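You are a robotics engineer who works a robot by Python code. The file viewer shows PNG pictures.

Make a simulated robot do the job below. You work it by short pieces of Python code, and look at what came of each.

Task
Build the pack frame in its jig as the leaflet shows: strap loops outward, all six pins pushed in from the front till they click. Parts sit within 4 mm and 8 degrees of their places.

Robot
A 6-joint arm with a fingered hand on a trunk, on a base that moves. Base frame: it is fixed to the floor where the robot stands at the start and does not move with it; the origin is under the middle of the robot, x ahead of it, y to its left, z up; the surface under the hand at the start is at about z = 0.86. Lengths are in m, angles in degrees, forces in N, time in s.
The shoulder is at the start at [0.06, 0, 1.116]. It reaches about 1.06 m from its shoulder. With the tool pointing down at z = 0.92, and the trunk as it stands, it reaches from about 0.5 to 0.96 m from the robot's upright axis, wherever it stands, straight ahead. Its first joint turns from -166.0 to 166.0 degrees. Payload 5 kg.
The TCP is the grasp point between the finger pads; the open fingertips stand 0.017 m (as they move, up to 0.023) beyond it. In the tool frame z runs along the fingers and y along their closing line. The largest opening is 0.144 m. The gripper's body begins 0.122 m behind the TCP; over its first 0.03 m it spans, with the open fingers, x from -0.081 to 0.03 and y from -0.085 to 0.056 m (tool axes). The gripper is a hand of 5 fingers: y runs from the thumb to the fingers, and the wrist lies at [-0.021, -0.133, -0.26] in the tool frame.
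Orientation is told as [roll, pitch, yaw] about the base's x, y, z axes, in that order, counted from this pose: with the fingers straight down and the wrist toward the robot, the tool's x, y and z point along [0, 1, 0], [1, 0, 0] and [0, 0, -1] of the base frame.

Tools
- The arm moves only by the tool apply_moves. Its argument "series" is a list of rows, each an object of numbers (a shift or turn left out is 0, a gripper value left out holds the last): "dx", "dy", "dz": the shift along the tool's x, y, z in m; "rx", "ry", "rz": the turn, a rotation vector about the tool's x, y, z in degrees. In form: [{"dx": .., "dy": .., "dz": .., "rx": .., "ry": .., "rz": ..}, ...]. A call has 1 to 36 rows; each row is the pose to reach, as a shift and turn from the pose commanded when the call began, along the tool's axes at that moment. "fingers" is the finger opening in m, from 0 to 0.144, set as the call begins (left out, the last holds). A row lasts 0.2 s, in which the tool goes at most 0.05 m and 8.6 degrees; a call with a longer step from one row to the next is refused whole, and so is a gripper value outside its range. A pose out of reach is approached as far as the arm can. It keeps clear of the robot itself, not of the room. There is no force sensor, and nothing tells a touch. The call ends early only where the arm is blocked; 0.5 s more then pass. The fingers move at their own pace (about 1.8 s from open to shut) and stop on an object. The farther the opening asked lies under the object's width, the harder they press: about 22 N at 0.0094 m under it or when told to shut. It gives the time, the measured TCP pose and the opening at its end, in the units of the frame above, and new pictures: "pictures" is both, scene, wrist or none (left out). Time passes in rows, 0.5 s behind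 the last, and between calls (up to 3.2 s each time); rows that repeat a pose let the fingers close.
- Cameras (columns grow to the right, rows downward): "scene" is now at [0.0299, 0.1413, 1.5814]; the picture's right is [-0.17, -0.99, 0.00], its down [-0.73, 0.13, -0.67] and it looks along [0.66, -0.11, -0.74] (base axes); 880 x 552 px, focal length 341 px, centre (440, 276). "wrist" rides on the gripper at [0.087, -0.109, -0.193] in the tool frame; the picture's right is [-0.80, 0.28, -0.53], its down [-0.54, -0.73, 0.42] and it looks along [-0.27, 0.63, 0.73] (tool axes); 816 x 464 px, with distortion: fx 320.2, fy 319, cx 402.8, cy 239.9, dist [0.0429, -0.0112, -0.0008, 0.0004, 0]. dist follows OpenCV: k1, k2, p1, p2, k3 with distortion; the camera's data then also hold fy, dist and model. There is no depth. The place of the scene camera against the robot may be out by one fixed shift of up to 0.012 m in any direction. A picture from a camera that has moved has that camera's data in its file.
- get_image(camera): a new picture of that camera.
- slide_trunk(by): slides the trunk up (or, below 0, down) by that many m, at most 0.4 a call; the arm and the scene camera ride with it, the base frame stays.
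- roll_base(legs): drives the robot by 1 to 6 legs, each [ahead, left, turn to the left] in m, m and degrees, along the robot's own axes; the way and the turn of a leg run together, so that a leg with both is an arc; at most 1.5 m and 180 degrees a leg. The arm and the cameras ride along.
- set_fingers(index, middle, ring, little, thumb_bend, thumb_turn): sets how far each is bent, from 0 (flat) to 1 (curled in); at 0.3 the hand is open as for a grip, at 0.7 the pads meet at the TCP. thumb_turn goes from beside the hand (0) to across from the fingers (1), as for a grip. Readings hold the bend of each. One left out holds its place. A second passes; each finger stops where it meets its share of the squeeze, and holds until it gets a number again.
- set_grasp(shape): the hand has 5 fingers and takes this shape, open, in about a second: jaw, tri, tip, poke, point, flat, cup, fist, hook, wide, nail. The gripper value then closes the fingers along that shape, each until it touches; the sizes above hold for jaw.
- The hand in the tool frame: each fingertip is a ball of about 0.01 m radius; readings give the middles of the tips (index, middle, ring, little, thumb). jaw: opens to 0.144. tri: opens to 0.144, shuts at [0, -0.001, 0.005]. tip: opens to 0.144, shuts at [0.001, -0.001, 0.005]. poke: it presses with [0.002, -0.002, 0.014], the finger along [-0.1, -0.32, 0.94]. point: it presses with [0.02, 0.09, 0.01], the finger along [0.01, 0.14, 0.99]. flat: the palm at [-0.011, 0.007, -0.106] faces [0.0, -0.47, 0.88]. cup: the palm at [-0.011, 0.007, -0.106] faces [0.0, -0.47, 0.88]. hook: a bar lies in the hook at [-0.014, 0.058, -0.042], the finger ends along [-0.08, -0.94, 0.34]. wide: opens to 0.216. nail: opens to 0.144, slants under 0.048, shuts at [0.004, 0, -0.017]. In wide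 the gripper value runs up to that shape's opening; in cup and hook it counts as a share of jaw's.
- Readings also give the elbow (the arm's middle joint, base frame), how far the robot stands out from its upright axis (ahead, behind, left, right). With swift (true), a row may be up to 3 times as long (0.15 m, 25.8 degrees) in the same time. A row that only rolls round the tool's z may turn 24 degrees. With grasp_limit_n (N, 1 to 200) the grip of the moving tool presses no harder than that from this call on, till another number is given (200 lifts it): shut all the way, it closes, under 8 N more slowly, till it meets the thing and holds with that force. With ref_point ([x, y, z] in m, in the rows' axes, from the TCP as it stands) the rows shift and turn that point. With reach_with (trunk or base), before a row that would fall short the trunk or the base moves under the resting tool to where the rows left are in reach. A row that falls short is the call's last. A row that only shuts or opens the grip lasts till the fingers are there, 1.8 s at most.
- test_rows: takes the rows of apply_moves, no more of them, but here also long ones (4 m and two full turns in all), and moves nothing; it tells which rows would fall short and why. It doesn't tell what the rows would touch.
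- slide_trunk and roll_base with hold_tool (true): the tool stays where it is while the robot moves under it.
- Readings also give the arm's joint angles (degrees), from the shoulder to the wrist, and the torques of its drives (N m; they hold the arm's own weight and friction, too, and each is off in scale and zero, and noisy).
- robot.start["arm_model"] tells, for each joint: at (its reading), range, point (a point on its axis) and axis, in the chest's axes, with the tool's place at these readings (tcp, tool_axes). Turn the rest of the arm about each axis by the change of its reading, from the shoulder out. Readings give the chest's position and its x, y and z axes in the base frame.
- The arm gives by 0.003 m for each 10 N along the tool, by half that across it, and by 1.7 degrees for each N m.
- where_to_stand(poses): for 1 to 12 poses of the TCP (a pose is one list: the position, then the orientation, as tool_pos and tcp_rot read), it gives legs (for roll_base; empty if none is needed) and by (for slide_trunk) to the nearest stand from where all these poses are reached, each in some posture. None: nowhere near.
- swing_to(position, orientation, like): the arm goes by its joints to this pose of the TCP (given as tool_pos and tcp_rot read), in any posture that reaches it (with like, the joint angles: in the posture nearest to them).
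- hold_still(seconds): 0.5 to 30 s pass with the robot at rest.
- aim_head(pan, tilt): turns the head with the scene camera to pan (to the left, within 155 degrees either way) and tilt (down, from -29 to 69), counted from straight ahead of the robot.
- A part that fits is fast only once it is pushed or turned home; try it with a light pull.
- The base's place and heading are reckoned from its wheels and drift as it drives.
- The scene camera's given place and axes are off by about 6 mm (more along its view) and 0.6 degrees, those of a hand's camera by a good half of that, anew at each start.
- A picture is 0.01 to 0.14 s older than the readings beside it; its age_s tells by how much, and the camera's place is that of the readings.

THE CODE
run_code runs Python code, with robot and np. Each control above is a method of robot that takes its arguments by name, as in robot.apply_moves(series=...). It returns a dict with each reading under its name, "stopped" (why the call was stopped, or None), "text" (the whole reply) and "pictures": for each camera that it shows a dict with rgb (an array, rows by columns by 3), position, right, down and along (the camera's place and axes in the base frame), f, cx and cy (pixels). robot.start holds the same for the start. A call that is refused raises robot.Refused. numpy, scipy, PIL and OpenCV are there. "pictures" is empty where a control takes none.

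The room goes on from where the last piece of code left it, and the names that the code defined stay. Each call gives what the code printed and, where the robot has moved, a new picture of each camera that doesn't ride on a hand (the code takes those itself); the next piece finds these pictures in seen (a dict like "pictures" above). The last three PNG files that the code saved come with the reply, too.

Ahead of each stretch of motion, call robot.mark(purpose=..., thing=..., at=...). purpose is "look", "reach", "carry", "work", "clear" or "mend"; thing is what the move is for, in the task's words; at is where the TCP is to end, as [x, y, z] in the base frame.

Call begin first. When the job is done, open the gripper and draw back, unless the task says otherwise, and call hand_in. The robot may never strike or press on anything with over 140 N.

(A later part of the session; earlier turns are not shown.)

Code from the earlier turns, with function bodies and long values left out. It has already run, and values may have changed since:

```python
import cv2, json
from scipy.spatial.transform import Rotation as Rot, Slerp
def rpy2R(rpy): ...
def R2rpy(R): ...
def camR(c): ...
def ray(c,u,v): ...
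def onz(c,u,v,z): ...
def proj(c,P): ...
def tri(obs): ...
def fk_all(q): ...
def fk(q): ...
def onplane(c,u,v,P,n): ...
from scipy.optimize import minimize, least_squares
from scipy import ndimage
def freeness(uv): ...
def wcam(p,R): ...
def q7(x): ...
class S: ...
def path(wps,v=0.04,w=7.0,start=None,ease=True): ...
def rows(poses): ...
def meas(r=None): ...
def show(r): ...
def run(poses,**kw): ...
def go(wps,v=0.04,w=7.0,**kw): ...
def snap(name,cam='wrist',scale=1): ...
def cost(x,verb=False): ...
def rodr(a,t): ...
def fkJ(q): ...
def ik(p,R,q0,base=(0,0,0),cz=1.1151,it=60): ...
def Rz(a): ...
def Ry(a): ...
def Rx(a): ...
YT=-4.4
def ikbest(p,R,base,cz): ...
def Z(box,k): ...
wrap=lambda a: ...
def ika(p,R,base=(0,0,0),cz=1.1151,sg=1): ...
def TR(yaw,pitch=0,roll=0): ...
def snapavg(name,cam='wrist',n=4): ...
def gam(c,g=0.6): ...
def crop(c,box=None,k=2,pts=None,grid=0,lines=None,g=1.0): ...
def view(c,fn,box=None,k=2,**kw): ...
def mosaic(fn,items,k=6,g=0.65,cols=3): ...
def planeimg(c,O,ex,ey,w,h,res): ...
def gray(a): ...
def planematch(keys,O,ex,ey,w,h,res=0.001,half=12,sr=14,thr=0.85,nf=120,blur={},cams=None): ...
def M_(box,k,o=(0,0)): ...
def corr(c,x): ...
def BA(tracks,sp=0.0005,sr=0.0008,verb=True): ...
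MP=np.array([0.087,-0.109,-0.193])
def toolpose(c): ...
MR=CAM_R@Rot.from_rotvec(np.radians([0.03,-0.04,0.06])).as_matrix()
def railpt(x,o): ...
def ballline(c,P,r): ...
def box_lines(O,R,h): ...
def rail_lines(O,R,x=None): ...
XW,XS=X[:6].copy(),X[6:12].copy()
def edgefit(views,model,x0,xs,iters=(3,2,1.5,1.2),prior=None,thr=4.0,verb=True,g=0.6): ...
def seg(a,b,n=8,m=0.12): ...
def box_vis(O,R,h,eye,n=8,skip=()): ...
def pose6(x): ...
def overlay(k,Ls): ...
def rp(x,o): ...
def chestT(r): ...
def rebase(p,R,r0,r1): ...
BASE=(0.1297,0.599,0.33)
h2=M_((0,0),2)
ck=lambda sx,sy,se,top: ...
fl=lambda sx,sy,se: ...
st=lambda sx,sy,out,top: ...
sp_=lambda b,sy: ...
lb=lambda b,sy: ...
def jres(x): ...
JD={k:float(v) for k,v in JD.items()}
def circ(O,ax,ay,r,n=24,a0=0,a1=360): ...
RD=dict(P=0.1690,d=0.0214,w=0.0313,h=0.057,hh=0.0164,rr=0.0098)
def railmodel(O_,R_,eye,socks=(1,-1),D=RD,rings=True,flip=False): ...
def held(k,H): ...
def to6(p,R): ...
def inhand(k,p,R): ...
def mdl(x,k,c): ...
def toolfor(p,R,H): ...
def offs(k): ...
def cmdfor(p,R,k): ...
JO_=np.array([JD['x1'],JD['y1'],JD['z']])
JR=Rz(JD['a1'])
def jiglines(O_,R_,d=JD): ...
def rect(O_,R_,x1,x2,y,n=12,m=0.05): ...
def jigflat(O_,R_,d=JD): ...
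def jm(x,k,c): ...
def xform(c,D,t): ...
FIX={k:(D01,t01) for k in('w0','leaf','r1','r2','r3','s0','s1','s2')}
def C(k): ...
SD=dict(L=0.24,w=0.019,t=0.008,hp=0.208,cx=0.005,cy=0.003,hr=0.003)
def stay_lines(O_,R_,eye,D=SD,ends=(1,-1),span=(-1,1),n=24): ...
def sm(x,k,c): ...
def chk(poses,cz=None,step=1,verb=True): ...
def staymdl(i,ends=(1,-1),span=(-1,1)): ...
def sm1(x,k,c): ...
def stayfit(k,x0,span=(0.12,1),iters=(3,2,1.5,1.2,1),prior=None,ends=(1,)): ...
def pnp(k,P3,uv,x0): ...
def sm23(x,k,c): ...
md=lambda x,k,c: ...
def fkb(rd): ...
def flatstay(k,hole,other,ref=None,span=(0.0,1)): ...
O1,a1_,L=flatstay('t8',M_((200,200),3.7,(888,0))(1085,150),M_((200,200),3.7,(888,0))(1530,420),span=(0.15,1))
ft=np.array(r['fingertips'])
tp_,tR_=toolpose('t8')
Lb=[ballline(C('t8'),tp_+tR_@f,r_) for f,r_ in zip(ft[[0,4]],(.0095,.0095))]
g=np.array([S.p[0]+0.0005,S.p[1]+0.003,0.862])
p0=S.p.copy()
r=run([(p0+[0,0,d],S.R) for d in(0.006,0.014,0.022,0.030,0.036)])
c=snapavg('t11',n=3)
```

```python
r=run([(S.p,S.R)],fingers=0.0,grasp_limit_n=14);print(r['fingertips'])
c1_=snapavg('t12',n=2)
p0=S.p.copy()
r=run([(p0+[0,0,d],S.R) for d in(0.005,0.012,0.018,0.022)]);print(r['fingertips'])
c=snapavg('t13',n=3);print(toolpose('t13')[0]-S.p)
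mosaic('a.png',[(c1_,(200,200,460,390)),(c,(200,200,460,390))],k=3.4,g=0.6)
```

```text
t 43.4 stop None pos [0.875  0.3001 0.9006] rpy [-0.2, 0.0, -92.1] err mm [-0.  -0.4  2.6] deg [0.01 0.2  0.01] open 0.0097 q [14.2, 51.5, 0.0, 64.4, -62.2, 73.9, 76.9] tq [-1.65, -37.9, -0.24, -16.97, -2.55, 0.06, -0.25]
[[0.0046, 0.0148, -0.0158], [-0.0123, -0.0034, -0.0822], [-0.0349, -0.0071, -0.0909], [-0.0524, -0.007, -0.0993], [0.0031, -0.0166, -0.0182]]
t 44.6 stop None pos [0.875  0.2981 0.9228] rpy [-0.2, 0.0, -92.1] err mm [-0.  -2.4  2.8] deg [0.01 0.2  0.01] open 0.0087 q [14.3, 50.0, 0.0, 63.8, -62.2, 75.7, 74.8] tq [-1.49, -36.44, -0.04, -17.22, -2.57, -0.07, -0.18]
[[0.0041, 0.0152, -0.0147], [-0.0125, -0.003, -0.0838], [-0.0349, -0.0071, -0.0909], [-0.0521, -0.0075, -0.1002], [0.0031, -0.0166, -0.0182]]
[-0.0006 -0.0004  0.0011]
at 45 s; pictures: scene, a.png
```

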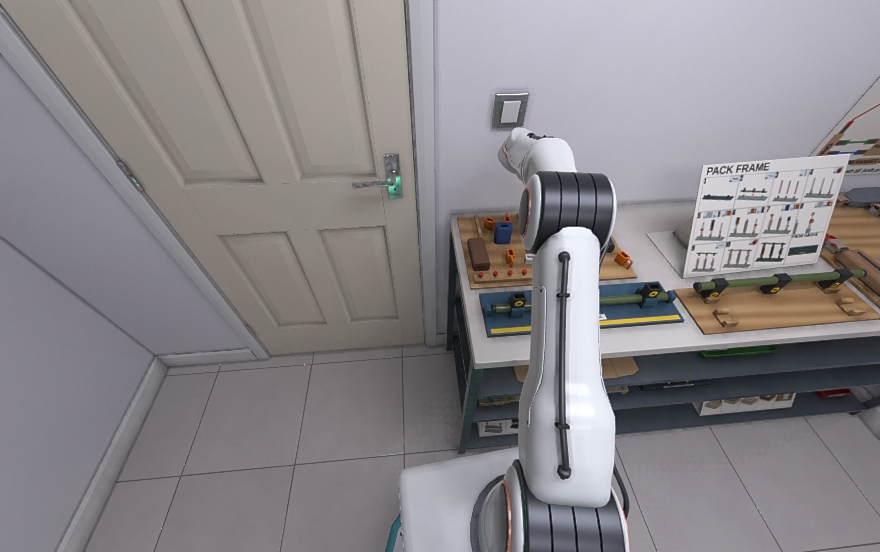

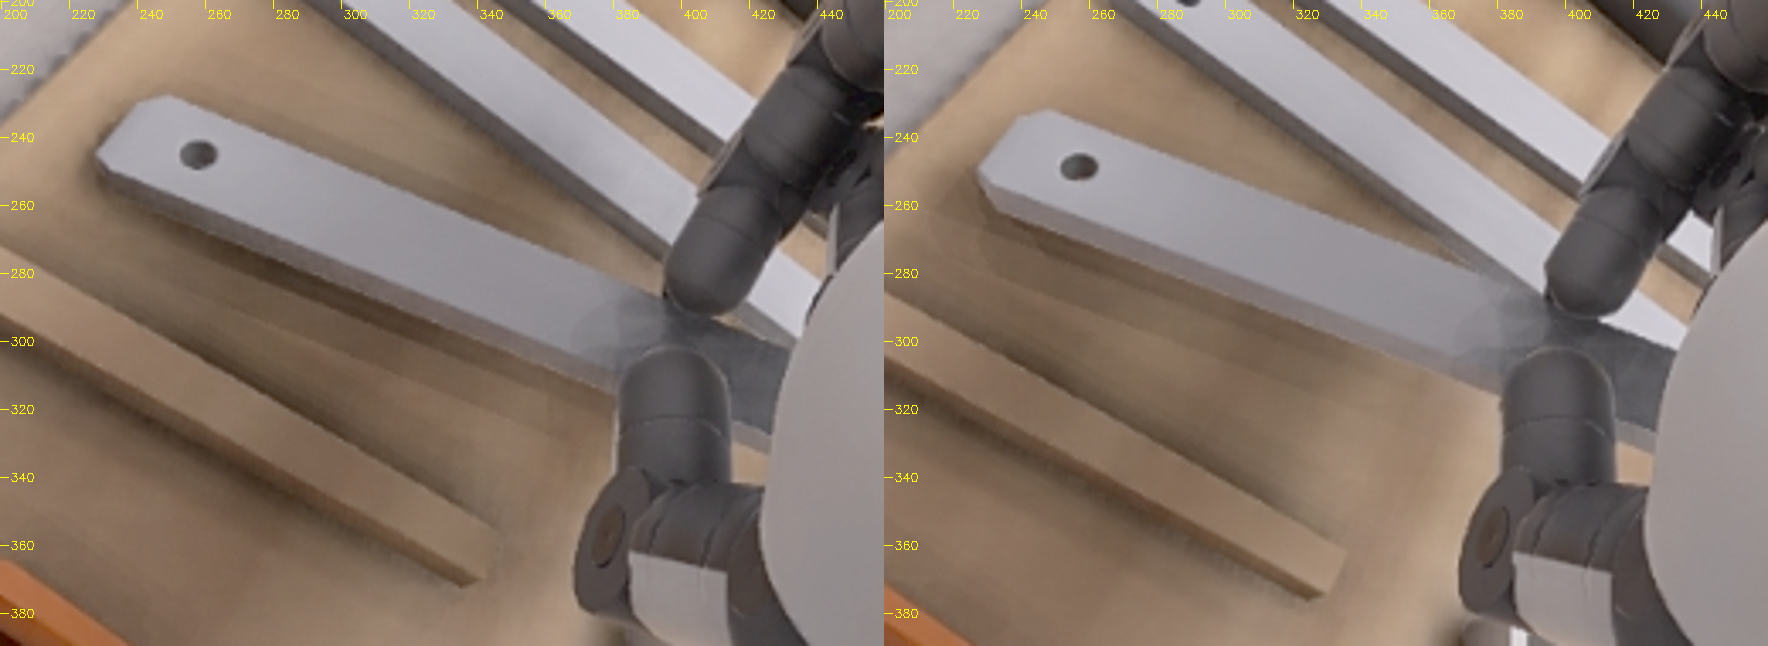

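```python
def stay_lines(O_,R_,eye,D=SD,ends=(1,-1),span=(-1,1),n=24):
    L,w,t=D['L']/2,D['w']/2,D['t']/2;sz=np.sign(eye[2]);Ls=[];a,b=span[0]*(L-D['cx']),span[1]*(L-D['cx'])
    for sy in(1,-1):
        Ls.append(seg([a,sy*w,sz*t],[b,sy*w,sz*t],n,0.02))
        if sy*eye[1]>0.03: Ls.append(seg([a,sy*w,-sz*t],[b,sy*w,-sz*t],n,0.02))
    for e in ends:
        Ls.append(circ(np.array([e*D['hp']/2,0,sz*t]),[1,0,0],[0,1,0],D['hr'],16))
        Ls.append(seg([e*L,w-D['cy'],sz*(t-D['cy'])],[e*L,-w+D['cy'],sz*(t-D['cy'])],5,0.15))
    return [O_+l@R_.T for l in Ls]
SD.update(cy=0.0025,cx=0.005)
FL=np.diag([1.,-1,-1])
def stayH(x): return np.array(x[:3]),Rz(x[5])@Ry(-x[4])@Rx(x[3])@FL   # pitch>0: the +x end leans to the tool's +z
def staygrip(keys,x0,prior,span=(0.15,1),iters=(4,3,2,1.5,1.2,1),spans={}):
    eyes={}
    for k in keys: p,R=held(keys[0],stayH(x0));eyes[k]=R.T@(C(k)['position']-p)
    md=lambda x,k,c:stay_lines(*held(keys[0],stayH(x)),eyes[k],ends=(1,) if k not in spans or spans[k][0]>-0.99 else ((1,-1) if spans[k][1]>0.99 else (-1,)),span=spans.get(k,span),n=20)
    x=edgefit(keys,md,x0,[.001]*3+[.3]*3,iters=iters,g=0.8,prior=prior);return x,{k:md(x,k,0) for k in keys}
hole=M_((200,200),3.4,(884,0))(1078,167)
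def guess(k,hole,x0):
    f=lambda z:proj(C(k),(lambda p,R:p+R@[SD['hp']/2,0,0.005])(*held(k,stayH([z[0]]+list(x0[1:4])+[z[1],x0[5]]))))[0]-hole
    r=least_squares(f,[x0[0],x0[4]],x_scale=[.001,.3]);x=np.array(x0,float);x[0],x[4]=r.x;return x
xg=guess('t13',hole,[0.004,-0.0007,-0.003,0,18,0]);print(xg)
xh,L=staygrip(['t13'],xg,[.004,.0005,.005,10,5,3])
mosaic('a.png',[(c,(200,200,460,390),overlay('t13',L['t13']))],k=4,g=0.6)
SOCK=lambda i:JO_+JR@[0,i*0.169,0.0625]
UP=JR@np.array([[0,0,-1],[0,-1,0],[-1,0,0]]).T   # stay frame: +x down, +z (top face) to the front
print(np.linalg.det(UP))
H=stayH(xh);tp_,tR_=toolfor(SOCK(-1)+[0,0,0.145],UP,H);print(tp_,R2rpy(tR_),ika(tp_,tR_,BASE))
```

```text
[ 0.0047 -0.0007 -0.003   0.     21.1744  0.    ]
n 79 / 81 inl 0.91 med 0.1 
 x [ 0.0029 -0.0033 -0.008   1.8474 19.9544 -0.4839] 
 sd [0.0008 0.0013 0.0025 0.8536 1.1606 0.6304]
1.0000000000000002
[0.6178 0.1317 1.0796] [-70.045   -0.4549  87.1245] (array([ 72.9325,  37.9972,   0.    ,  83.7925,  26.3104, 119.4778, 116.3588]), np.float64(0.622243016120997), np.float64(44.52218390037211))
at 45 s; pictures: a.png
```

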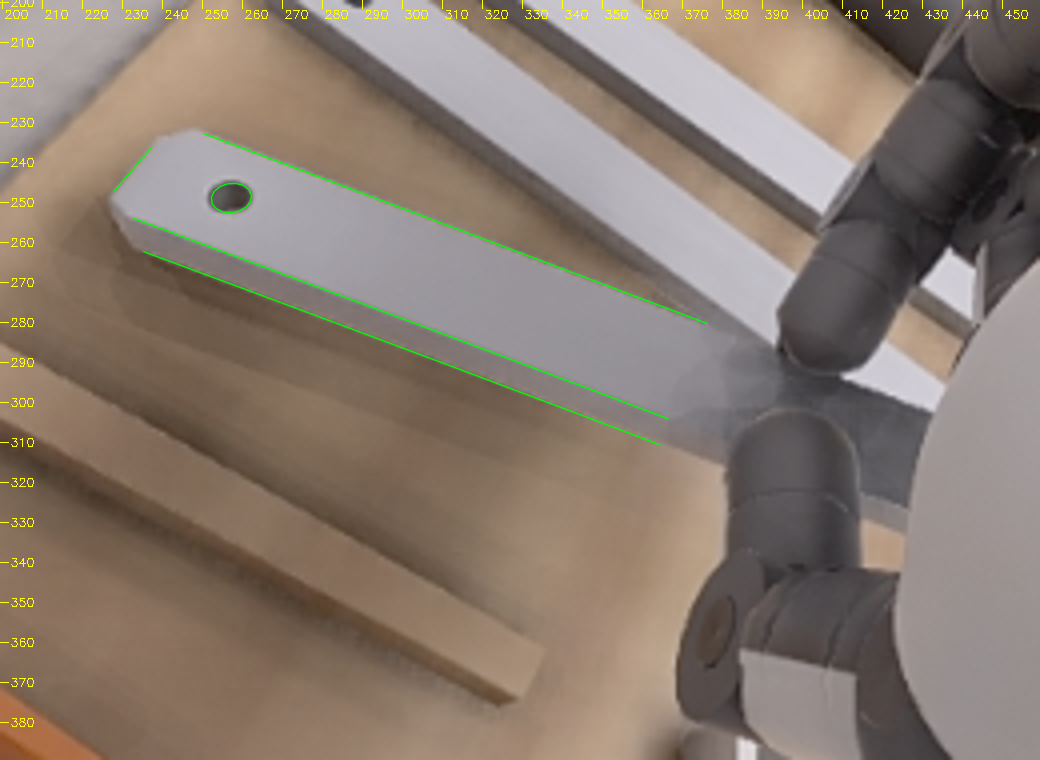

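```python
def edgefit(views,model,x0,xs,iters=(3,2,1.5,1.2),prior=None,thr=4.0,verb=True,g=0.6,xp=None):
    x=np.array(x0,float);xs=np.array(xs,float);xp=x.copy() if xp is None else np.array(xp,float)
    cams={k:C(k) for k in views};ims={k:cv2.GaussianBlur(255*(S.pics[k]['rgb'].astype(np.float32)/255)**g,(0,0),0.5) for k in views}
    for sr in iters:
        data={}
        for k in views:
            Ls=model(x,k,cams[k]);uv=[proj(cams[k],L) for L in Ls];tn=np.vstack([np.gradient(u,axis=0) for u in uv]);uv=np.vstack(uv)
            tn/=np.linalg.norm(tn,axis=1)[:,None]+1e-9;nn=tn[:,::-1]*[1,-1];t=np.arange(-sr-.5,sr+.51,0.25);pr=0
            for o in(-1,0,1):
                q=uv[:,None]+t[None,:,None]*nn[:,None]+o*0.6*tn[:,None]
                pr=pr+np.stack([ndimage.map_coordinates(ims[k][...,ch],[q[...,1],q[...,0]],order=1,mode='nearest') for ch in range(3)],-1)/3
            gr=np.linalg.norm(pr[:,4:]-pr[:,:-4],axis=2);tt=t[2:-2]
            j=(gr*np.exp(-0.5*(tt/sr)**2)).argmax(1);i=np.arange(len(j))
            for _ in range(3):
                jl=np.clip(j-1,0,len(tt)-1);jr=np.clip(j+1,0,len(tt)-1);j=np.where(gr[i,jl]>gr[i,j],jl,np.where(gr[i,jr]>gr[i,j],jr,j))
            ok=(j>0)&(j<len(tt)-1)&(gr[i,j]>thr)&(uv[:,0]>2)&(uv[:,1]>2)&(uv[:,0]<ims[k].shape[1]-3)&(uv[:,1]<ims[k].shape[0]-3)
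            j=np.clip(j,1,len(tt)-2);a,b,c_=gr[i,j-1],gr[i,j],gr[i,j+1];d=tt[j]+0.25*0.5*(a-c_)/np.minimum(a-2*b+c_,-1e-6)
            data[k]=(uv+nn*np.clip(d,-sr-1,sr+1)[:,None],nn,ok)
        sc=max(0.3,sr/5)
        def raw(xx): return np.concatenate([(((proj(cams[k],np.vstack(model(xx,k,cams[k])))-data[k][0])*data[k][1]).sum(1))[data[k][2]] for k in views])
        def f(z):
            xx=x+z*xs;e=raw(xx)/sc;o=[np.sign(e)*np.sqrt(np.log1p(e*e))/3]   # /3: neighbouring samples share their errors
            if prior is not None: o.append((xx-xp)/np.array(prior))
            return np.concatenate(o)
        r=least_squares(f,np.zeros(len(x)),max_nfev=20);x=x+r.x*xs
    res=raw(x);sd_=np.sqrt(np.diag(np.linalg.pinv(r.jac.T@r.jac)))*xs
    if verb: print('n',len(res),'/',sum(len(d[2]) for d in data.values()),'inl',np.mean(np.abs(res)<0.5).round(2),'med',np.median(np.abs(res)).round(2),' x',x,' sd',sd_)
    return x
xh,L=staygrip(['t13'],xg,[.004,.0004,.005,10,5,3]);H=stayH(xh)
HAND=[((0.087,-0.109,-0.193),.03),((0.05,-0.11,-0.21),.02),((-0.022,-0.015,-0.125),.055),((-0.021,-0.05,-0.16),.05),((-0.021,-0.09,-0.205),.048),((0.005,-0.065,-0.085),.027),((0.003,-0.045,-0.035),.016),((0.005,0.045,-0.06),.018),((-0.02,0.04,-0.06),.02),((-0.045,0.035,-0.07),.022),((-0.062,0.025,-0.085),.02)]
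OBS={}  # name -> (centre,R,half)
OBS['table']=(np.array([0.77,-0.3,0.43]),Rz(YT),np.array([0.28,0.92,0.438]))
OBS['table']=(Rz(YT)@np.array([0.738,-0.3,0.43]),Rz(YT),np.array([0.28,0.93,0.438]))
OBS['wall']=(np.array([1.545,0.3,1.0]),Rz(-1.5),np.array([0.5,2,2]))
OBS['switch']=(np.array([1.045,0.415,1.19]),np.eye(3),np.array([0.015,0.05,0.06]))
OBS['rail']=(JO_+[0,0,0.031],JR,np.array([0.022,0.243,0.032]))
OBS['leaflet']=(np.array([0.76,-0.235,1.0]),np.eye(3),np.array([0.10,0.215,0.15]))
OBS['blue']=(np.array([0.893,0.422,0.9]),np.eye(3),np.array([0.016,0.024,0.032]))
def bdist(P,b): q=np.abs((P-b[0])@b[1])-b[2];return np.linalg.norm(np.maximum(q,0),axis=1)+np.minimum(q.max(1),0)
def body(p,R,cz,load=None):
    q=ika(p,R,BASE,cz)[0];pts=fkJ(q)[3]@Rz(BASE[2]).T+[BASE[0],BASE[1],cz]
    P=[p+R@np.array(a) for a,_ in HAND];r=[b for _,b in HAND];nm=['cam','cam']+['hand']*(len(HAND)-2)
    for a,b,ra,rb_,n_ in((1,2,.06,.06,'upper'),(2,3,.06,.06,'elbow'),(3,4,.055,.05,'fore')):
        for t in np.linspace(0,1,10): P.append(pts[a]+t*(pts[b]-pts[a]));r.append(ra+t*(rb_-ra));nm.append(n_)
    if load is not None:
        for a,b in load: P.append(p+R@a);r.append(b);nm.append('load')
    return np.array(P),np.array(r),nm
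def clear(poses,load=None,cz=None,skip=(),thr=0.04):
    cz=cz or S.last['chest position'][2];best={}
    for i,(p,R) in enumerate(poses):
        P,r,nm=body(p,R,cz,load)
        for k,b in OBS.items():
            if k in skip: continue
            d=bdist(P,b)-r
            for n_ in set(nm):
                v=min(x for x,m in zip(d,nm) if m==n_)
                if v<best.get((k,n_),(thr,))[0]: best[(k,n_)]=(v,i)
    print('near:',{'%s/%s'%k:'%.0fmm@%d'%(v*1e3,i) for k,(v,i) in best.items()})
def fkw(q,cz):
    p,R,_,_=fkJ(q);D=Rz(BASE[2]);return D@p+[BASE[0],BASE[1],cz],D@R
def oripath(a,b,n=12,pos=None,cz=None):
    """orientations by joint interpolation from pose a to b; positions on a Bezier curve through pos"""
    cz=cz or S.last['chest position'][2];qa,qb=ika(*a,BASE,cz)[0],ika(*b,BASE,cz)[0];out=[]
    Ea=fkw(qa,cz)[1].T@a[1];Eb=fkw(qb,cz)[1].T@b[1];ctrl=[a[0]]+[np.array(x,float) for x in(pos or [])]+[b[0]]
    for t in np.linspace(0,1,n+1)[1:]:
        R=fkw(qa+t*(qb-qa),cz)[1]@Slerp([0,1],Rot.from_matrix([Ea,Eb]))(t).as_matrix();c_=list(ctrl)
        while len(c_)>1: c_=[u+t*(v-u) for u,v in zip(c_,c_[1:])]
        out.append((c_[0],R))
    return out
def stayload(H): return [(H[0]+H[1]@[s,0,0],0.011) for s in np.linspace(-0.115,0.115,13)]
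tgt=toolfor(SOCK(-1)+[0,0,0.145],UP,H)
st0=(S.p+[-0.01,0,0.05],S.R)
pl=path([st0]+oripath(st0,tgt,pos=[[0.82,0.29,1.1],[0.66,0.18,1.14]]),w=7.5);chk(pl);clear(pl,stayload(H));print(robot.test_rows(series=rows(pl))['text'][:200])
for p,R in pl[::4]: print(p,'stay axis',R@H[1][:,0],'tool z',R[:,2])
```

```text
n 76 / 81 inl 0.93 med 0.18  x [ 0.0023 -0.0008 -0.0031  1.0715 18.536  -1.2487]  sd [0.0008 0.0004 0.001  1.3559 1.0612 0.5863]
n 27 min margin 10 max dq 7 d 0.618..0.752 min q6 77 end [ 74.  38.  85.  27. 120. 115.]
near: {'table/load': '27mm@0', 'switch/cam': '38mm@0', 'rail/load': '19mm@26'}
would fall short: row 27 (row 27: joint 5 at its end (1 is at the shoulder); short by 0.006 m and 292.0 degrees; another posture of the arm reaches the last pose; with reach_with the robot looks for a
[0.8711 0.3005 0.9394] stay axis [ 0.948  -0.0143 -0.3179] tool z [ 0.  0. -1.]
[0.8425 0.2917 1.0143] stay axis [ 0.9061 -0.2889 -0.309 ] tool z [ 0.078   0.1908 -0.9785]
[0.8042 0.2711 1.058 ] stay axis [ 0.72   -0.5799 -0.3812] tool z [ 0.2475  0.3524 -0.9025]
[0.7581 0.2422 1.0882] stay axis [ 0.4347 -0.7292 -0.5286] tool z [ 0.4554  0.4088 -0.7908]
[0.709  0.2083 1.1045] stay axis [ 0.1426 -0.6853 -0.7142] tool z [ 0.6586  0.3612 -0.6602]
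[0.6621 0.173  1.1059] stay axis [-0.0486 -0.4587 -0.8873] tool z [ 0.8232  0.2266 -0.5205]
[0.6239 0.1402 1.0908] stay axis [-0.0526 -0.1267 -0.9905] tool z [ 0.927   0.0288 -0.3739]
at 45 s; pictures: scene
```

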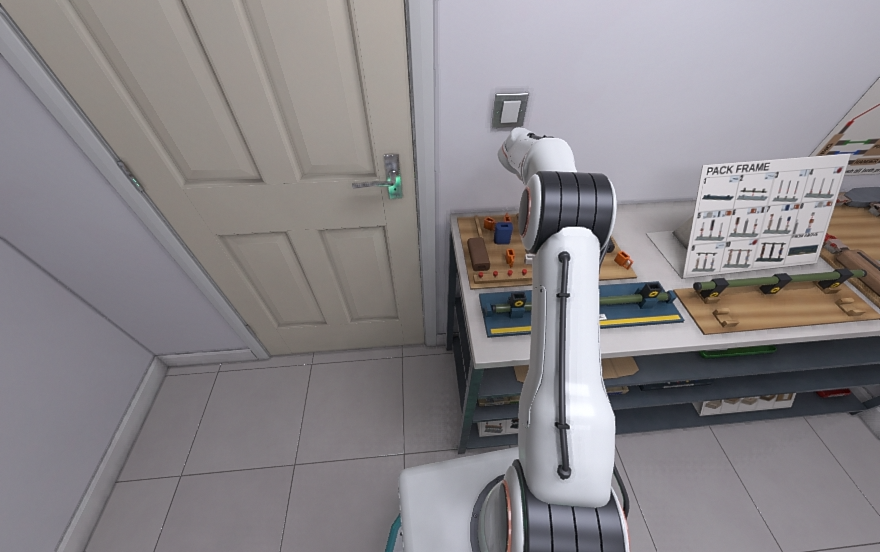

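```python
def rows(poses):
    out=[];prev=np.zeros(3)
    for p,R in poses:
        d=S.R.T@(p-S.p);r=Rot.from_matrix(S.R.T@R).as_rotvec(degrees=True);n_=np.linalg.norm(r)
        if n_>1e-6: r=min((r,r-360*r/n_),key=lambda v:np.linalg.norm(v-prev))
        prev=r;out.append(dict(dx=float(d[0]),dy=float(d[1]),dz=float(d[2]),rx=float(r[0]),ry=float(r[1]),rz=float(r[2])))
    return out
def ok(pl):
    t=robot.test_rows(series=rows(pl[:36]))['text'];g_=t.startswith('every')
    if not g_: print(t[:300])
    return g_
pl=path([st0]+oripath(st0,tgt,pos=[[0.78,0.30,1.09],[0.65,0.19,1.14]]),w=7.5);chk(pl);clear(pl,stayload(H))
if ok(pl):
    robot.mark(purpose='carry',thing='stay',at=tgt[0].tolist())
    r=run(pl);print(r['fingertips'])
    c=snapavg('u1',n=3);s=snapavg('su1','scene',n=3)
    Ls=stay_lines(*held('u1',H),H[1].T@(MP-H[0]))+rail_lines(SOCK(0),JR)
    view(gam(c,0.7),'a.png',None,2,grid=50,**overlay('u1',Ls))
```

```text
n 27 min margin 30 max dq 6 d 0.618..0.731 min q6 77 end [ 74.  38.  85.  27. 120. 115.]
near: {'table/load': '27mm@0', 'switch/cam': '38mm@0', 'rail/load': '19mm@26'}
t 51.0 stop None pos [0.6141 0.1282 1.0827] rpy [-71.3, -0.9, 85.9] err mm [ 1.2 -1.2  1.9] deg [-0.27  0.18 -0.21] open 0.0075 q [73.8, 37.4, 0.0, 85.2, 27.6, 119.5, 115.4] tq [-1.52, -30.64, -0.34, -15.16, 2.36, 3.65, 0.03]
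[[0.0045, 0.014, -0.0151], [-0.0125, -0.003, -0.0838], [-0.0361, -0.0059, -0.0941], [-0.0529, -0.0068, -0.1], [0.0042, -0.017, -0.0166]]
at 51 s; pictures: scene, a.png
```

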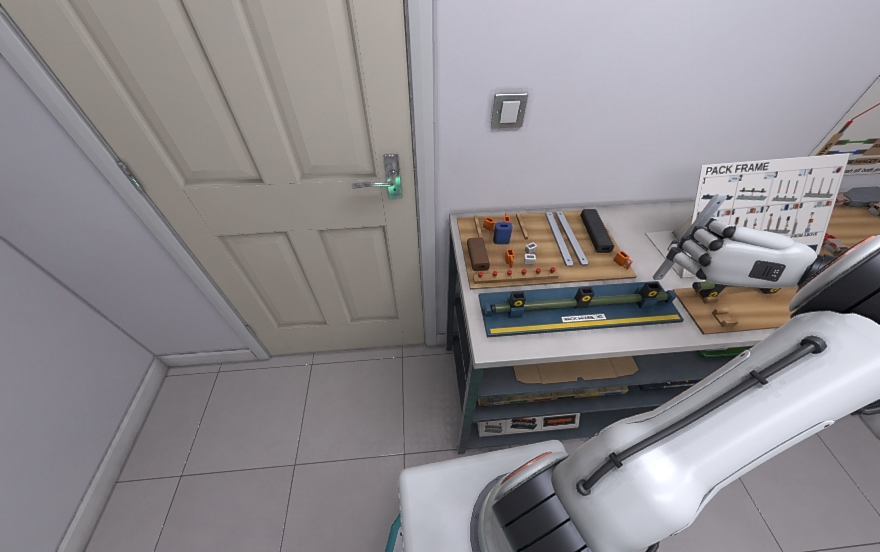

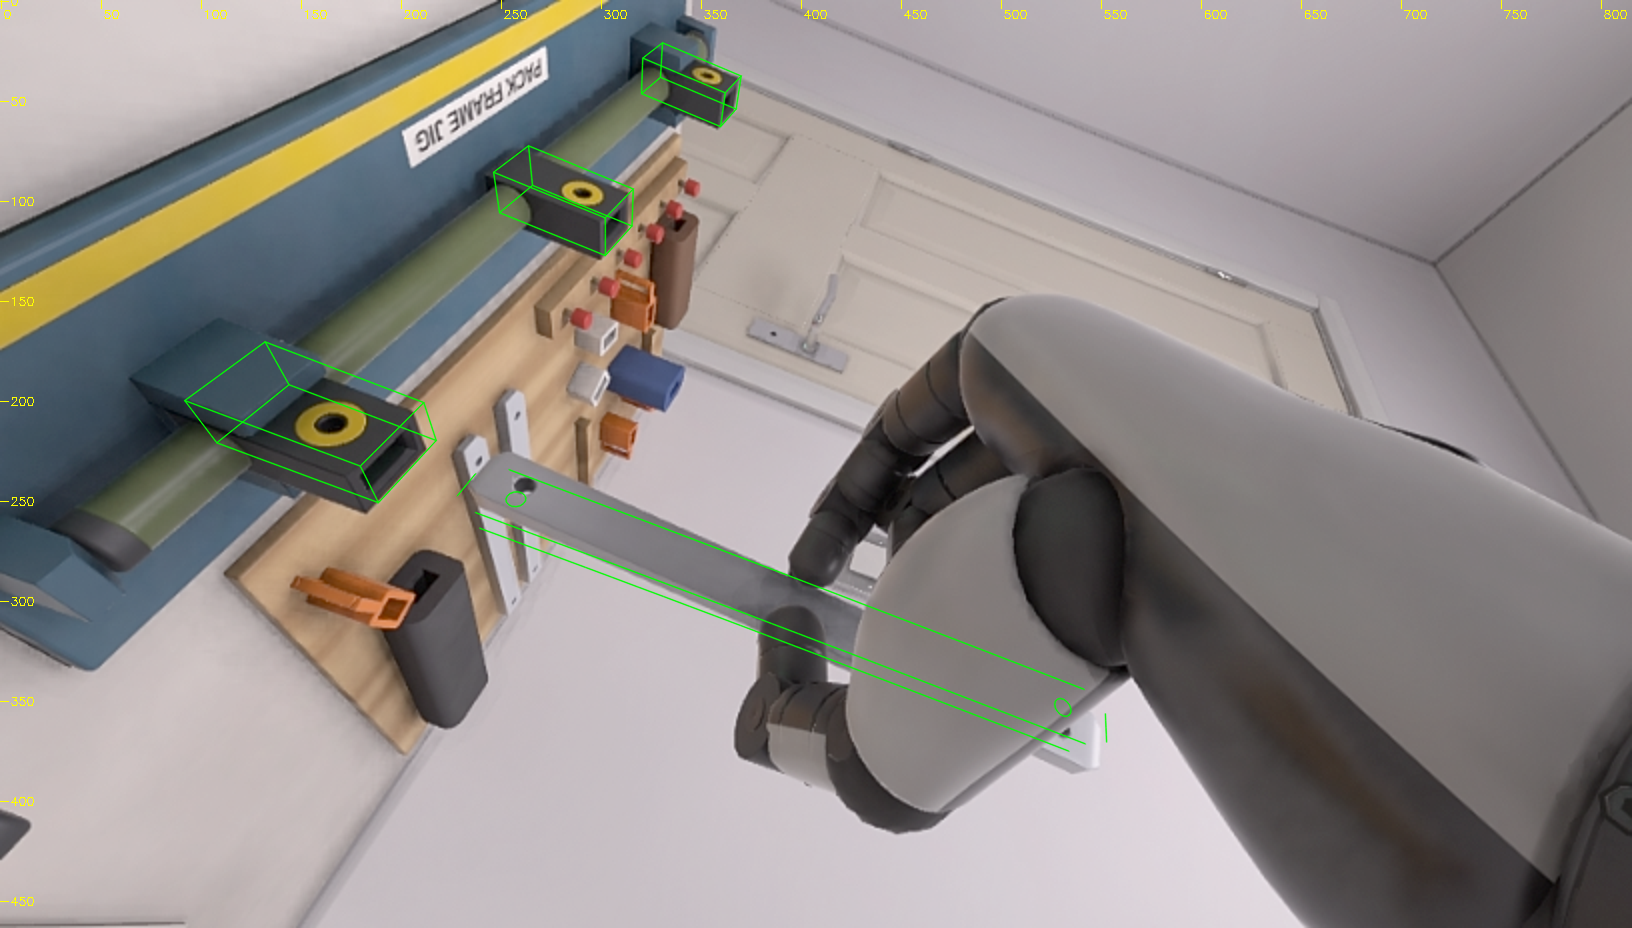

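```python
RAILW=[JO_+JR@[0,0,0.0625],JR.copy()]
def handmask(uv,k):
    return np.ones(len(uv),bool)
def worldlines(eye,rail=True,socks=(1,0,-1),flat=True,RW=None,cheeks=(1,-1)):
    d=JD;Ls=jigflat(JO_,JR) if flat else []
    e=JR.T@(eye-JO_)
    for sy in cheeks:
        cen=np.array([-(d['xo']+d['xi'])/2,sy*d['P'],d['h']/2]);h=np.array([(d['xo']-d['xi'])/2,d['wy'],d['h']/2])
        if e[0]<-d['xo']:
            V=[JO_+JR@[-d['xo'],sy*d['P']+a*d['wy'],b*d['h']] for a,b in((1,0),(1,1),(-1,1),(-1,0))];Ls+=[seg(V[i],V[(i+1)%4]) for i in range(4)]
    if rail:
        O_,R_=RW or RAILW;O0,R0w=RAILW;e=R0w.T@(eye-O0);D=RD
        for i in socks:
            V=lambda a,b,z:O_+R_@[a*D['d']/2,i*D['P']+b*D['w']/2,-z]
            T=[V(1,1,0),V(1,-1,0),V(-1,-1,0),V(-1,1,0)]
            for j,(fa,fb) in enumerate(((1,0),(0,-1),(-1,0),(0,1))):
                if e[2]>0 or fa*e[0]>D['d']/2 or fb*(e[1]-i*D['P'])>D['w']/2: Ls.append(seg(T[j],T[(j+1)%4]))
            for a in(1,-1):
                for b in(1,-1):
                    if a*e[0]>D['d']/2 or b*(e[1]-i*D['P'])>D['w']/2: Ls.append(seg(V(a,b,0),V(a,b,0.028 if i else 0.04),6))
            if e[0]<-0.02: Ls.append(circ(O_+R_@[-D['d']/2-0.0003,i*D['P'],-D['hh']],R_[:,1],R_[:,2],D['rr']))
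    return Ls
REG={}
def C(k,raw=False):
    c=S.pics[k];c=corr(c,XW if 'dist' in c else XS)
    if k in FIX: c=xform(c,*FIX[k])
    if k in REG and not raw: c=xform(c,*REG[k])
    return c
def register(k,fn=None,sp=0.002,sr=0.2,iters=(7,5,3,2,1.5,1.2),x0=None,verb=True,**kw):
    """moves the camera of picture k so that the known world fits"""
    REG.pop(k,None);c=C(k);cp=c['position'];Ls=(fn or worldlines)(cp,**kw)
    def md(x,k_,c_): D=Rot.from_rotvec(x[3:],degrees=True).as_matrix();return [(l-cp-x[:3])@D+cp for l in Ls]
    x=edgefit([k],md,np.zeros(6) if x0 is None else x0,[.001]*3+[.1]*3,iters=iters,prior=[sp]*3+[sr]*3,xp=np.zeros(6),verb=verb)
    D=Rot.from_rotvec(x[3:],degrees=True).as_matrix();REG[k]=(D,cp+x[:3]-D@cp);return x
x=register('u1',sp=0.004,sr=0.3);print('in camera axes',camR(C('u1')).T@x[:3])
x=register('su1',sp=0.004,sr=0.3,iters=(3,2,1.5,1.2,1))
u1p=S.pics['u1'];su1=S.pics['su1']
mosaic('a.png',[(u1p,(40,0,400,290),overlay('u1',worldlines(C('u1')['position']))),(su1,(470,180,750,345),overlay('su1',worldlines(C('su1')['position'])))],k=2.6,g=0.6)
view(gam(su1,0.7),'b.png',(620,180,760,320),7,grid=10)
```

```text
n 335 / 414 inl 0.93 med 0.15  x [ 0.0004  0.0047 -0.0008  0.0562 -0.1842  0.0384]  sd [0.0007 0.0003 0.0008 0.0626 0.1977 0.0581]
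in camera axes [ 0.0005 -0.0037  0.003 ]
n 341 / 414 inl 0.88 med 0.21  x [ 0.0013  0.0004 -0.0003 -0.0124  0.0024 -0.0221]  sd [0.0028 0.002  0.0025 0.1402 0.1958 0.1213]
at 51 s; pictures: a.png, b.png
```

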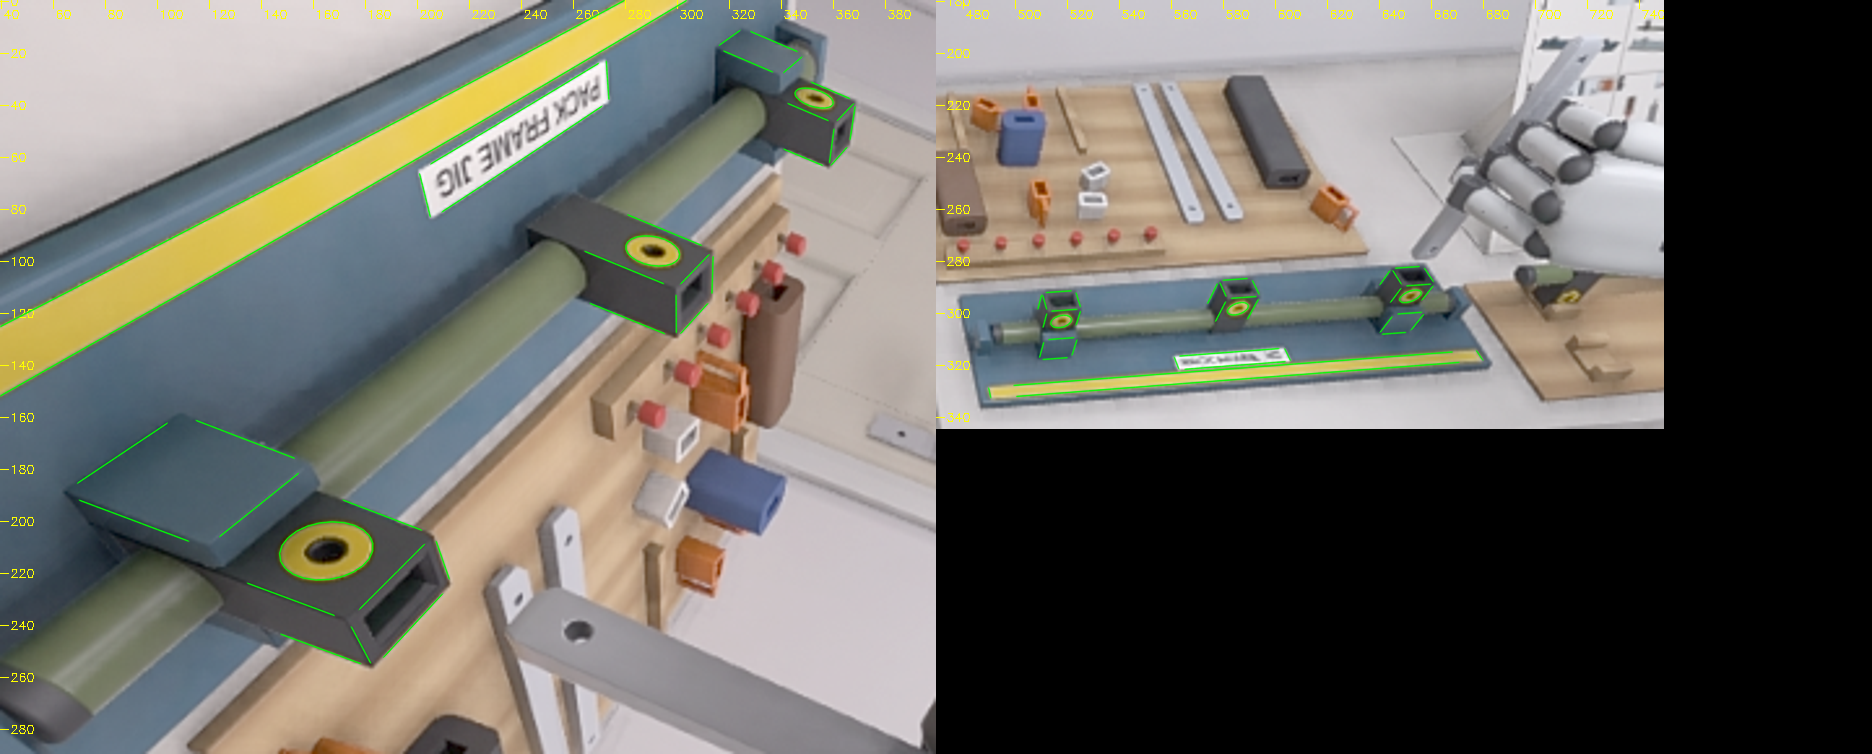

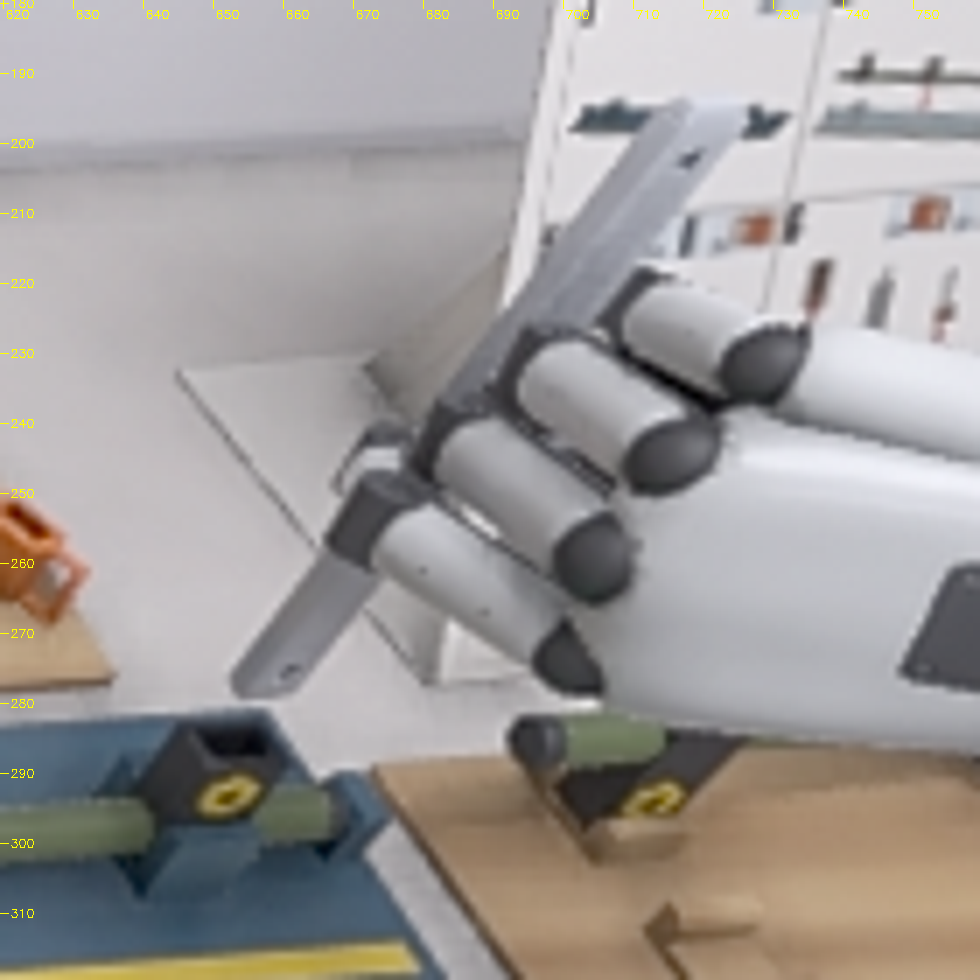

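```python
def staypose(x,i): return SOCK(i)+JR@np.array(x[:3])+[0,0,0],JR@Rz(x[5])@Ry(x[4])@Rx(x[3])@JR.T@UP
def stayworld(x,i): p,R=staypose(x,i);return p-R[:,0]*SD['L']/2,R      # x[:3] is the lower tip
def fitstay(kw,ks,i,pts,x0=None,wspans=((0.15,1),),sspans=((0.45,1),(-1,-0.55)),iters=(2,1.5,1.2,1.0)):
    def f(x):
        p,R=stayworld(x,i);return np.r_[np.concatenate([proj(C(k),p+R@[e*SD['hp']/2,0,0.005])[0]-uv for k,e,uv in pts]),x[5]/3]
    x=np.array([0,0,0.025,0,0,0.]) if x0 is None else np.array(x0)
    if pts: r=least_squares(f,x,x_scale=[.001]*3+[.3]*3);x=r.x;print('pts',np.round(r.fun,1),x)
    p,R=stayworld(x,i);eyes={k:R.T@(C(k)['position']-p) for k in(kw,ks) if k}
    def md(x,k,c):
        return sum([stay_lines(*stayworld(x,i),eyes[k],ends=((1,) if s[1]>.99 else ())+((-1,) if s[0]<-.99 else ()),span=s,n=20 if k==kw else 12) for s in(wspans if k==kw else sspans)],[])
    x=edgefit(list(eyes),md,x,[.001]*3+[.3]*3,iters=iters,g=0.8,prior=[.003]*3+[2,2,5],thr=3)
    return x,{k:md(x,k,0) for k in eyes}
sb=M_((620,180),7)
x,L=fitstay('u1','su1',-1,[('u1',1,h2(525,485)),('u1',-1,h2(1065,733)),('su1',1,sb(290,671)),('su1',-1,sb(689,158))])
mosaic('a.png',[(u1p,(220,210,420,340),overlay('u1',L['u1'])),(u1p,(500,340,570,400),overlay('u1',stay_lines(*stayworld(x,-1),np.array([1,1,1]))))],k=4.5,g=0.8)
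mosaic('b.png',[(su1,(640,185,740,300),overlay('su1',L['su1']))],k=7,g=0.8)
def toolw(k):
    """tool pose in the working frame, from the registered camera"""
    c=C(k);c0=corr(dict(position=np.zeros(3),right=MR[:,0],down=MR[:,1],along=MR[:,2]),XW);R=camR(c)@camR(c0).T;return c['position']-R@(MP+c0['position']),R
def inhw(k,p,R): tp_,tR_=toolw(k);return tR_.T@(p-tp_),tR_.T@R
Hn=inhw('u1',*stayworld(x,-1));print(Hn[0],Hn[1][:,0],Hn[1][:,2])
```

```text
pts [ 0.6  0.3 -0.7 -0.4  0.6  0.6  1.   0.4  0. ] [-0.0033  0.0068  0.0278  3.2007  1.5719  0.    ]
n 180 / 195 inl 0.86 med 0.22  x [-0.0014  0.0079  0.0267  3.0138  1.0365  4.8176]  sd [0.0004 0.0003 0.0003 0.183  0.1913 1.1657]
[ 0.002  -0.001  -0.0031] [0.954  0.0346 0.2978] [ 0.2997 -0.0765 -0.951 ]
at 51 s; pictures: a.png, b.png
```

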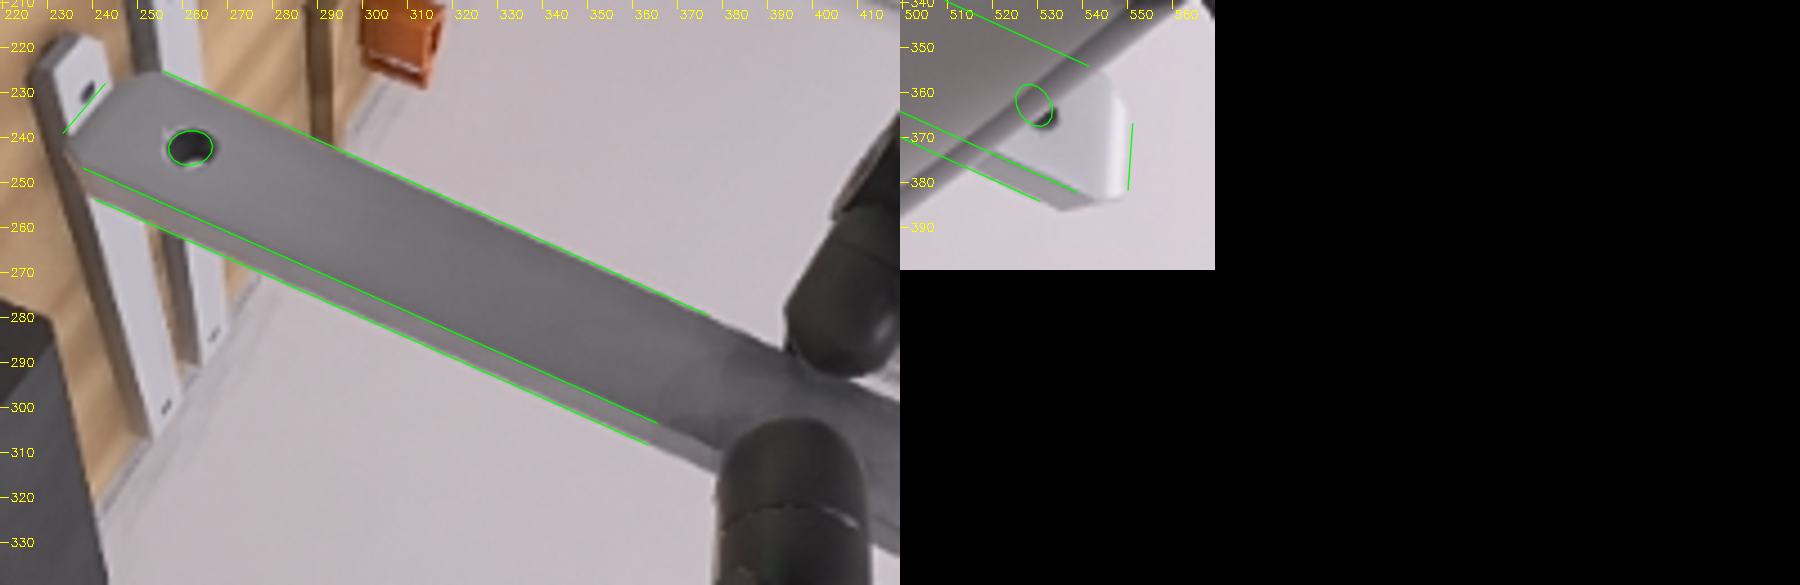

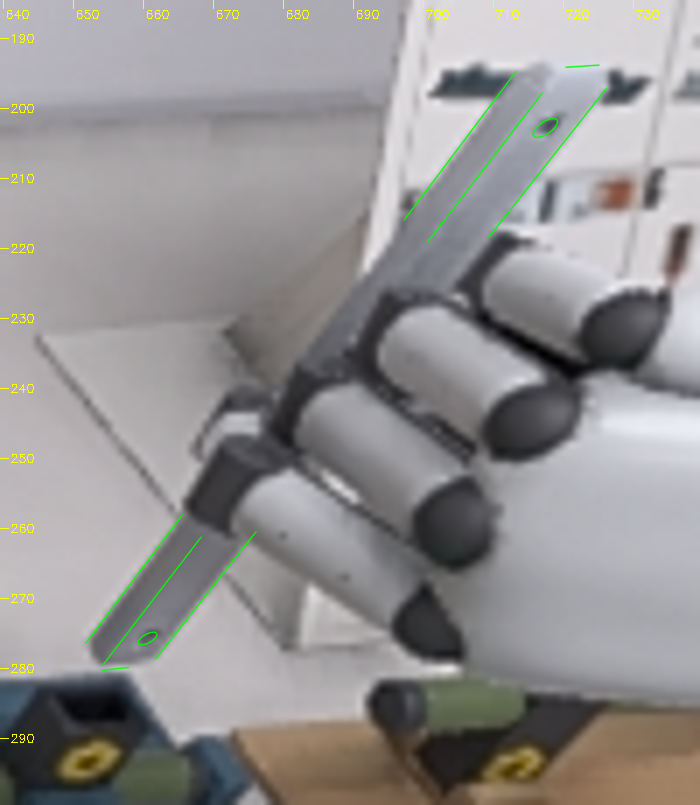

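```python
SD.update(L=0.239)
x,L=fitstay('u1','su1',-1,[],x0=x,wspans=((0.15,1),(-1,-0.9)),iters=(2.5,1.5,1.2,1.0))
def relcmd(k,cur,want):
    """command that takes a held thing from pose cur (seen in picture k) to pose want"""
    D=want[1]@cur[1].T;tp_,tR_=toolw(k);c=S.pics[k]
    return c['cp']+(want[0]+D@(tp_-cur[0])-tp_),D@c['cR']
cm=relcmd('u1',stayworld(x,-1),stayworld([0,0,0.004,0,0,x[5]*0.2],-1))
go([(cm[0]+[0,0,0.006],cm[1]),cm],v=0.012)
def look(nm,n=3,**kw):
    snapavg(nm,n=n);snapavg('s'+nm,'scene',n=n)
    xw=register(nm,x0=LASTREG.get('w'),sp=0.004,sr=0.2,iters=(5,3,2,1.5,1.2),**kw);LASTREG['w']=xw
    register('s'+nm,sp=0.002,sr=0.1,iters=(2,1.5,1.2,1),verb=False);REGLOG.append((nm,xw))
LASTREG={'w':np.array([0.0004,0.0047,-0.0008,0.05,-0.18,0.04])};REGLOG=[('u1',LASTREG['w'])]
look('u2')
def stay2x(p,R,i):
    e=Rot.from_matrix(JR.T@R@UP.T@JR).as_euler('ZYX',degrees=True);return np.r_[JR.T@(p+R[:,0]*SD['L']/2-SOCK(i)),e[2],e[1],e[0]]
def heldw(k,H): p,R=toolw(k);return p+R@H[0],R@H[1]
Hn=inhw('u1',*stayworld(x,-1));xp_=stay2x(*heldw('u2',Hn),-1);print('predicted',xp_)
x,L=fitstay('u2','su2',-1,[],x0=xp_,wspans=((0.15,1),(-1,-0.9)),iters=(3,2,1.5,1.2,1.0))
mosaic('a.png',[(S.pics['u2'],(150,170,330,300),overlay('u2',L['u2']+worldlines(C('u2')['position'])))],k=5,g=0.7)
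```

```text
n 241 / 276 inl 0.88 med 0.21  x [-0.0012  0.0077  0.0278  2.9434  1.0017  3.9228]  sd [0.0004 0.0002 0.0002 0.0749 0.1484 0.8988]
t 51.9 stop None pos [0.6123 0.1273 1.0593] rpy [-72.8, 1.9, 82.7] err mm [ 0.8 -0.2  2.1] deg [-0.22 -0.15 -0.29] open 0.0075 q [74.2, 36.5, 0.0, 90.4, 32.5, 112.9, 112.9] tq [-2.06, -31.21, -0.1, -14.58, 2.44, 3.73, -0.06]
n 327 / 414 inl 0.87 med 0.14  x [ 0.0014  0.0032 -0.0011  0.0817 -0.0502 -0.0062]  sd [0.0006 0.0003 0.0007 0.0542 0.1605 0.0561]
predicted [ 0.0002  0.0015  0.0046  0.2596 -0.287   0.8526]
n 248 / 276 inl 0.82 med 0.24  x [-0.0001  0.0016  0.0049  0.4583 -0.3953  0.4648]  sd [0.0004 0.0002 0.0002 0.0762 0.1502 0.9575]
at 52 s; pictures: scene, a.png
```

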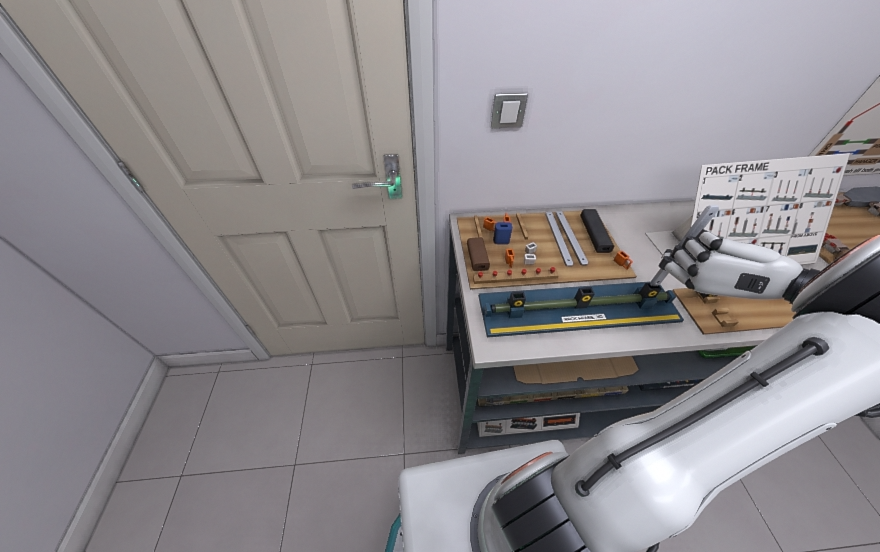

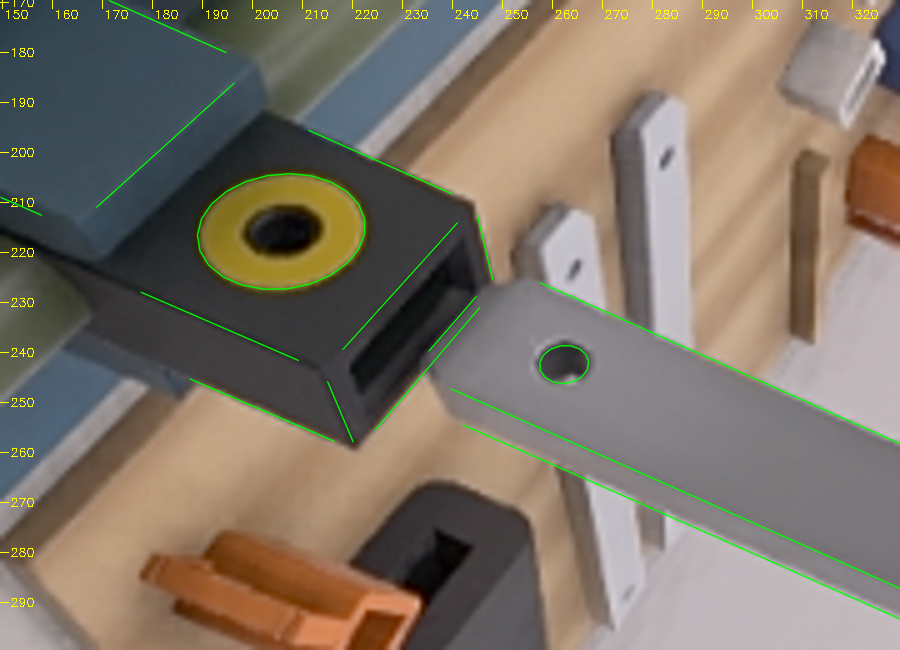

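```python
cm=relcmd('u2',stayworld(x,-1),stayworld([0,0,x[2],0,0,0],-1))
robot.mark(purpose='work',thing='stay',at=(cm[0]-[0,0,0.039]).tolist())
run([(cm[0]-[0,0,d],cm[1]) for d in(0.002,0.006,0.011,0.017,0.024,0.031,0.036,0.039)])
look('u3')
Hn=inhw('u2',*stayworld(x,-1));xp_=stay2x(*heldw('u3',Hn),-1);print('predicted',xp_)
x3,L=fitstay('u3','su3',-1,[],x0=xp_,wspans=((0.15,0.65),(-1,-0.9)),sspans=((0.45,0.65),(-1,-0.55)),iters=(4,3,2,1.5,1.2,1.0))
mosaic('a.png',[(S.pics['u3'],(200,180,420,340),overlay('u3',L['u3'])),(S.pics['u3'],(490,330,580,400),overlay('u3',L['u3']))],k=4,g=0.7)
```

```text
t 53.8 stop None pos [0.6131 0.127  1.0201] rpy [-72.2, 1.9, 82.3] err mm [0.7 0.2 2. ] deg [ 0.28  0.02 -0.25] open 0.0075 q [74.0, 39.6, 0.0, 91.0, 33.9, 109.8, 111.2] tq [-1.07, -30.28, 0.1, -12.79, 1.75, 3.19, 0.02]
n 356 / 414 inl 0.8 med 0.19  x [-0.      0.0028  0.0022 -0.0337 -0.0249 -0.0296]  sd [0.0004 0.0002 0.0007 0.0451 0.1653 0.0567]
predicted [-0.0002 -0.0009 -0.0334  0.104   0.3259  0.0124]
n 195 / 234 inl 0.87 med 0.18  x [ 0.0005 -0.0009 -0.0329 -0.0942  0.3821  0.6163]  sd [0.0006 0.0003 0.0004 0.0968 0.2006 0.9258]
at 54 s; pictures: scene, a.png
```

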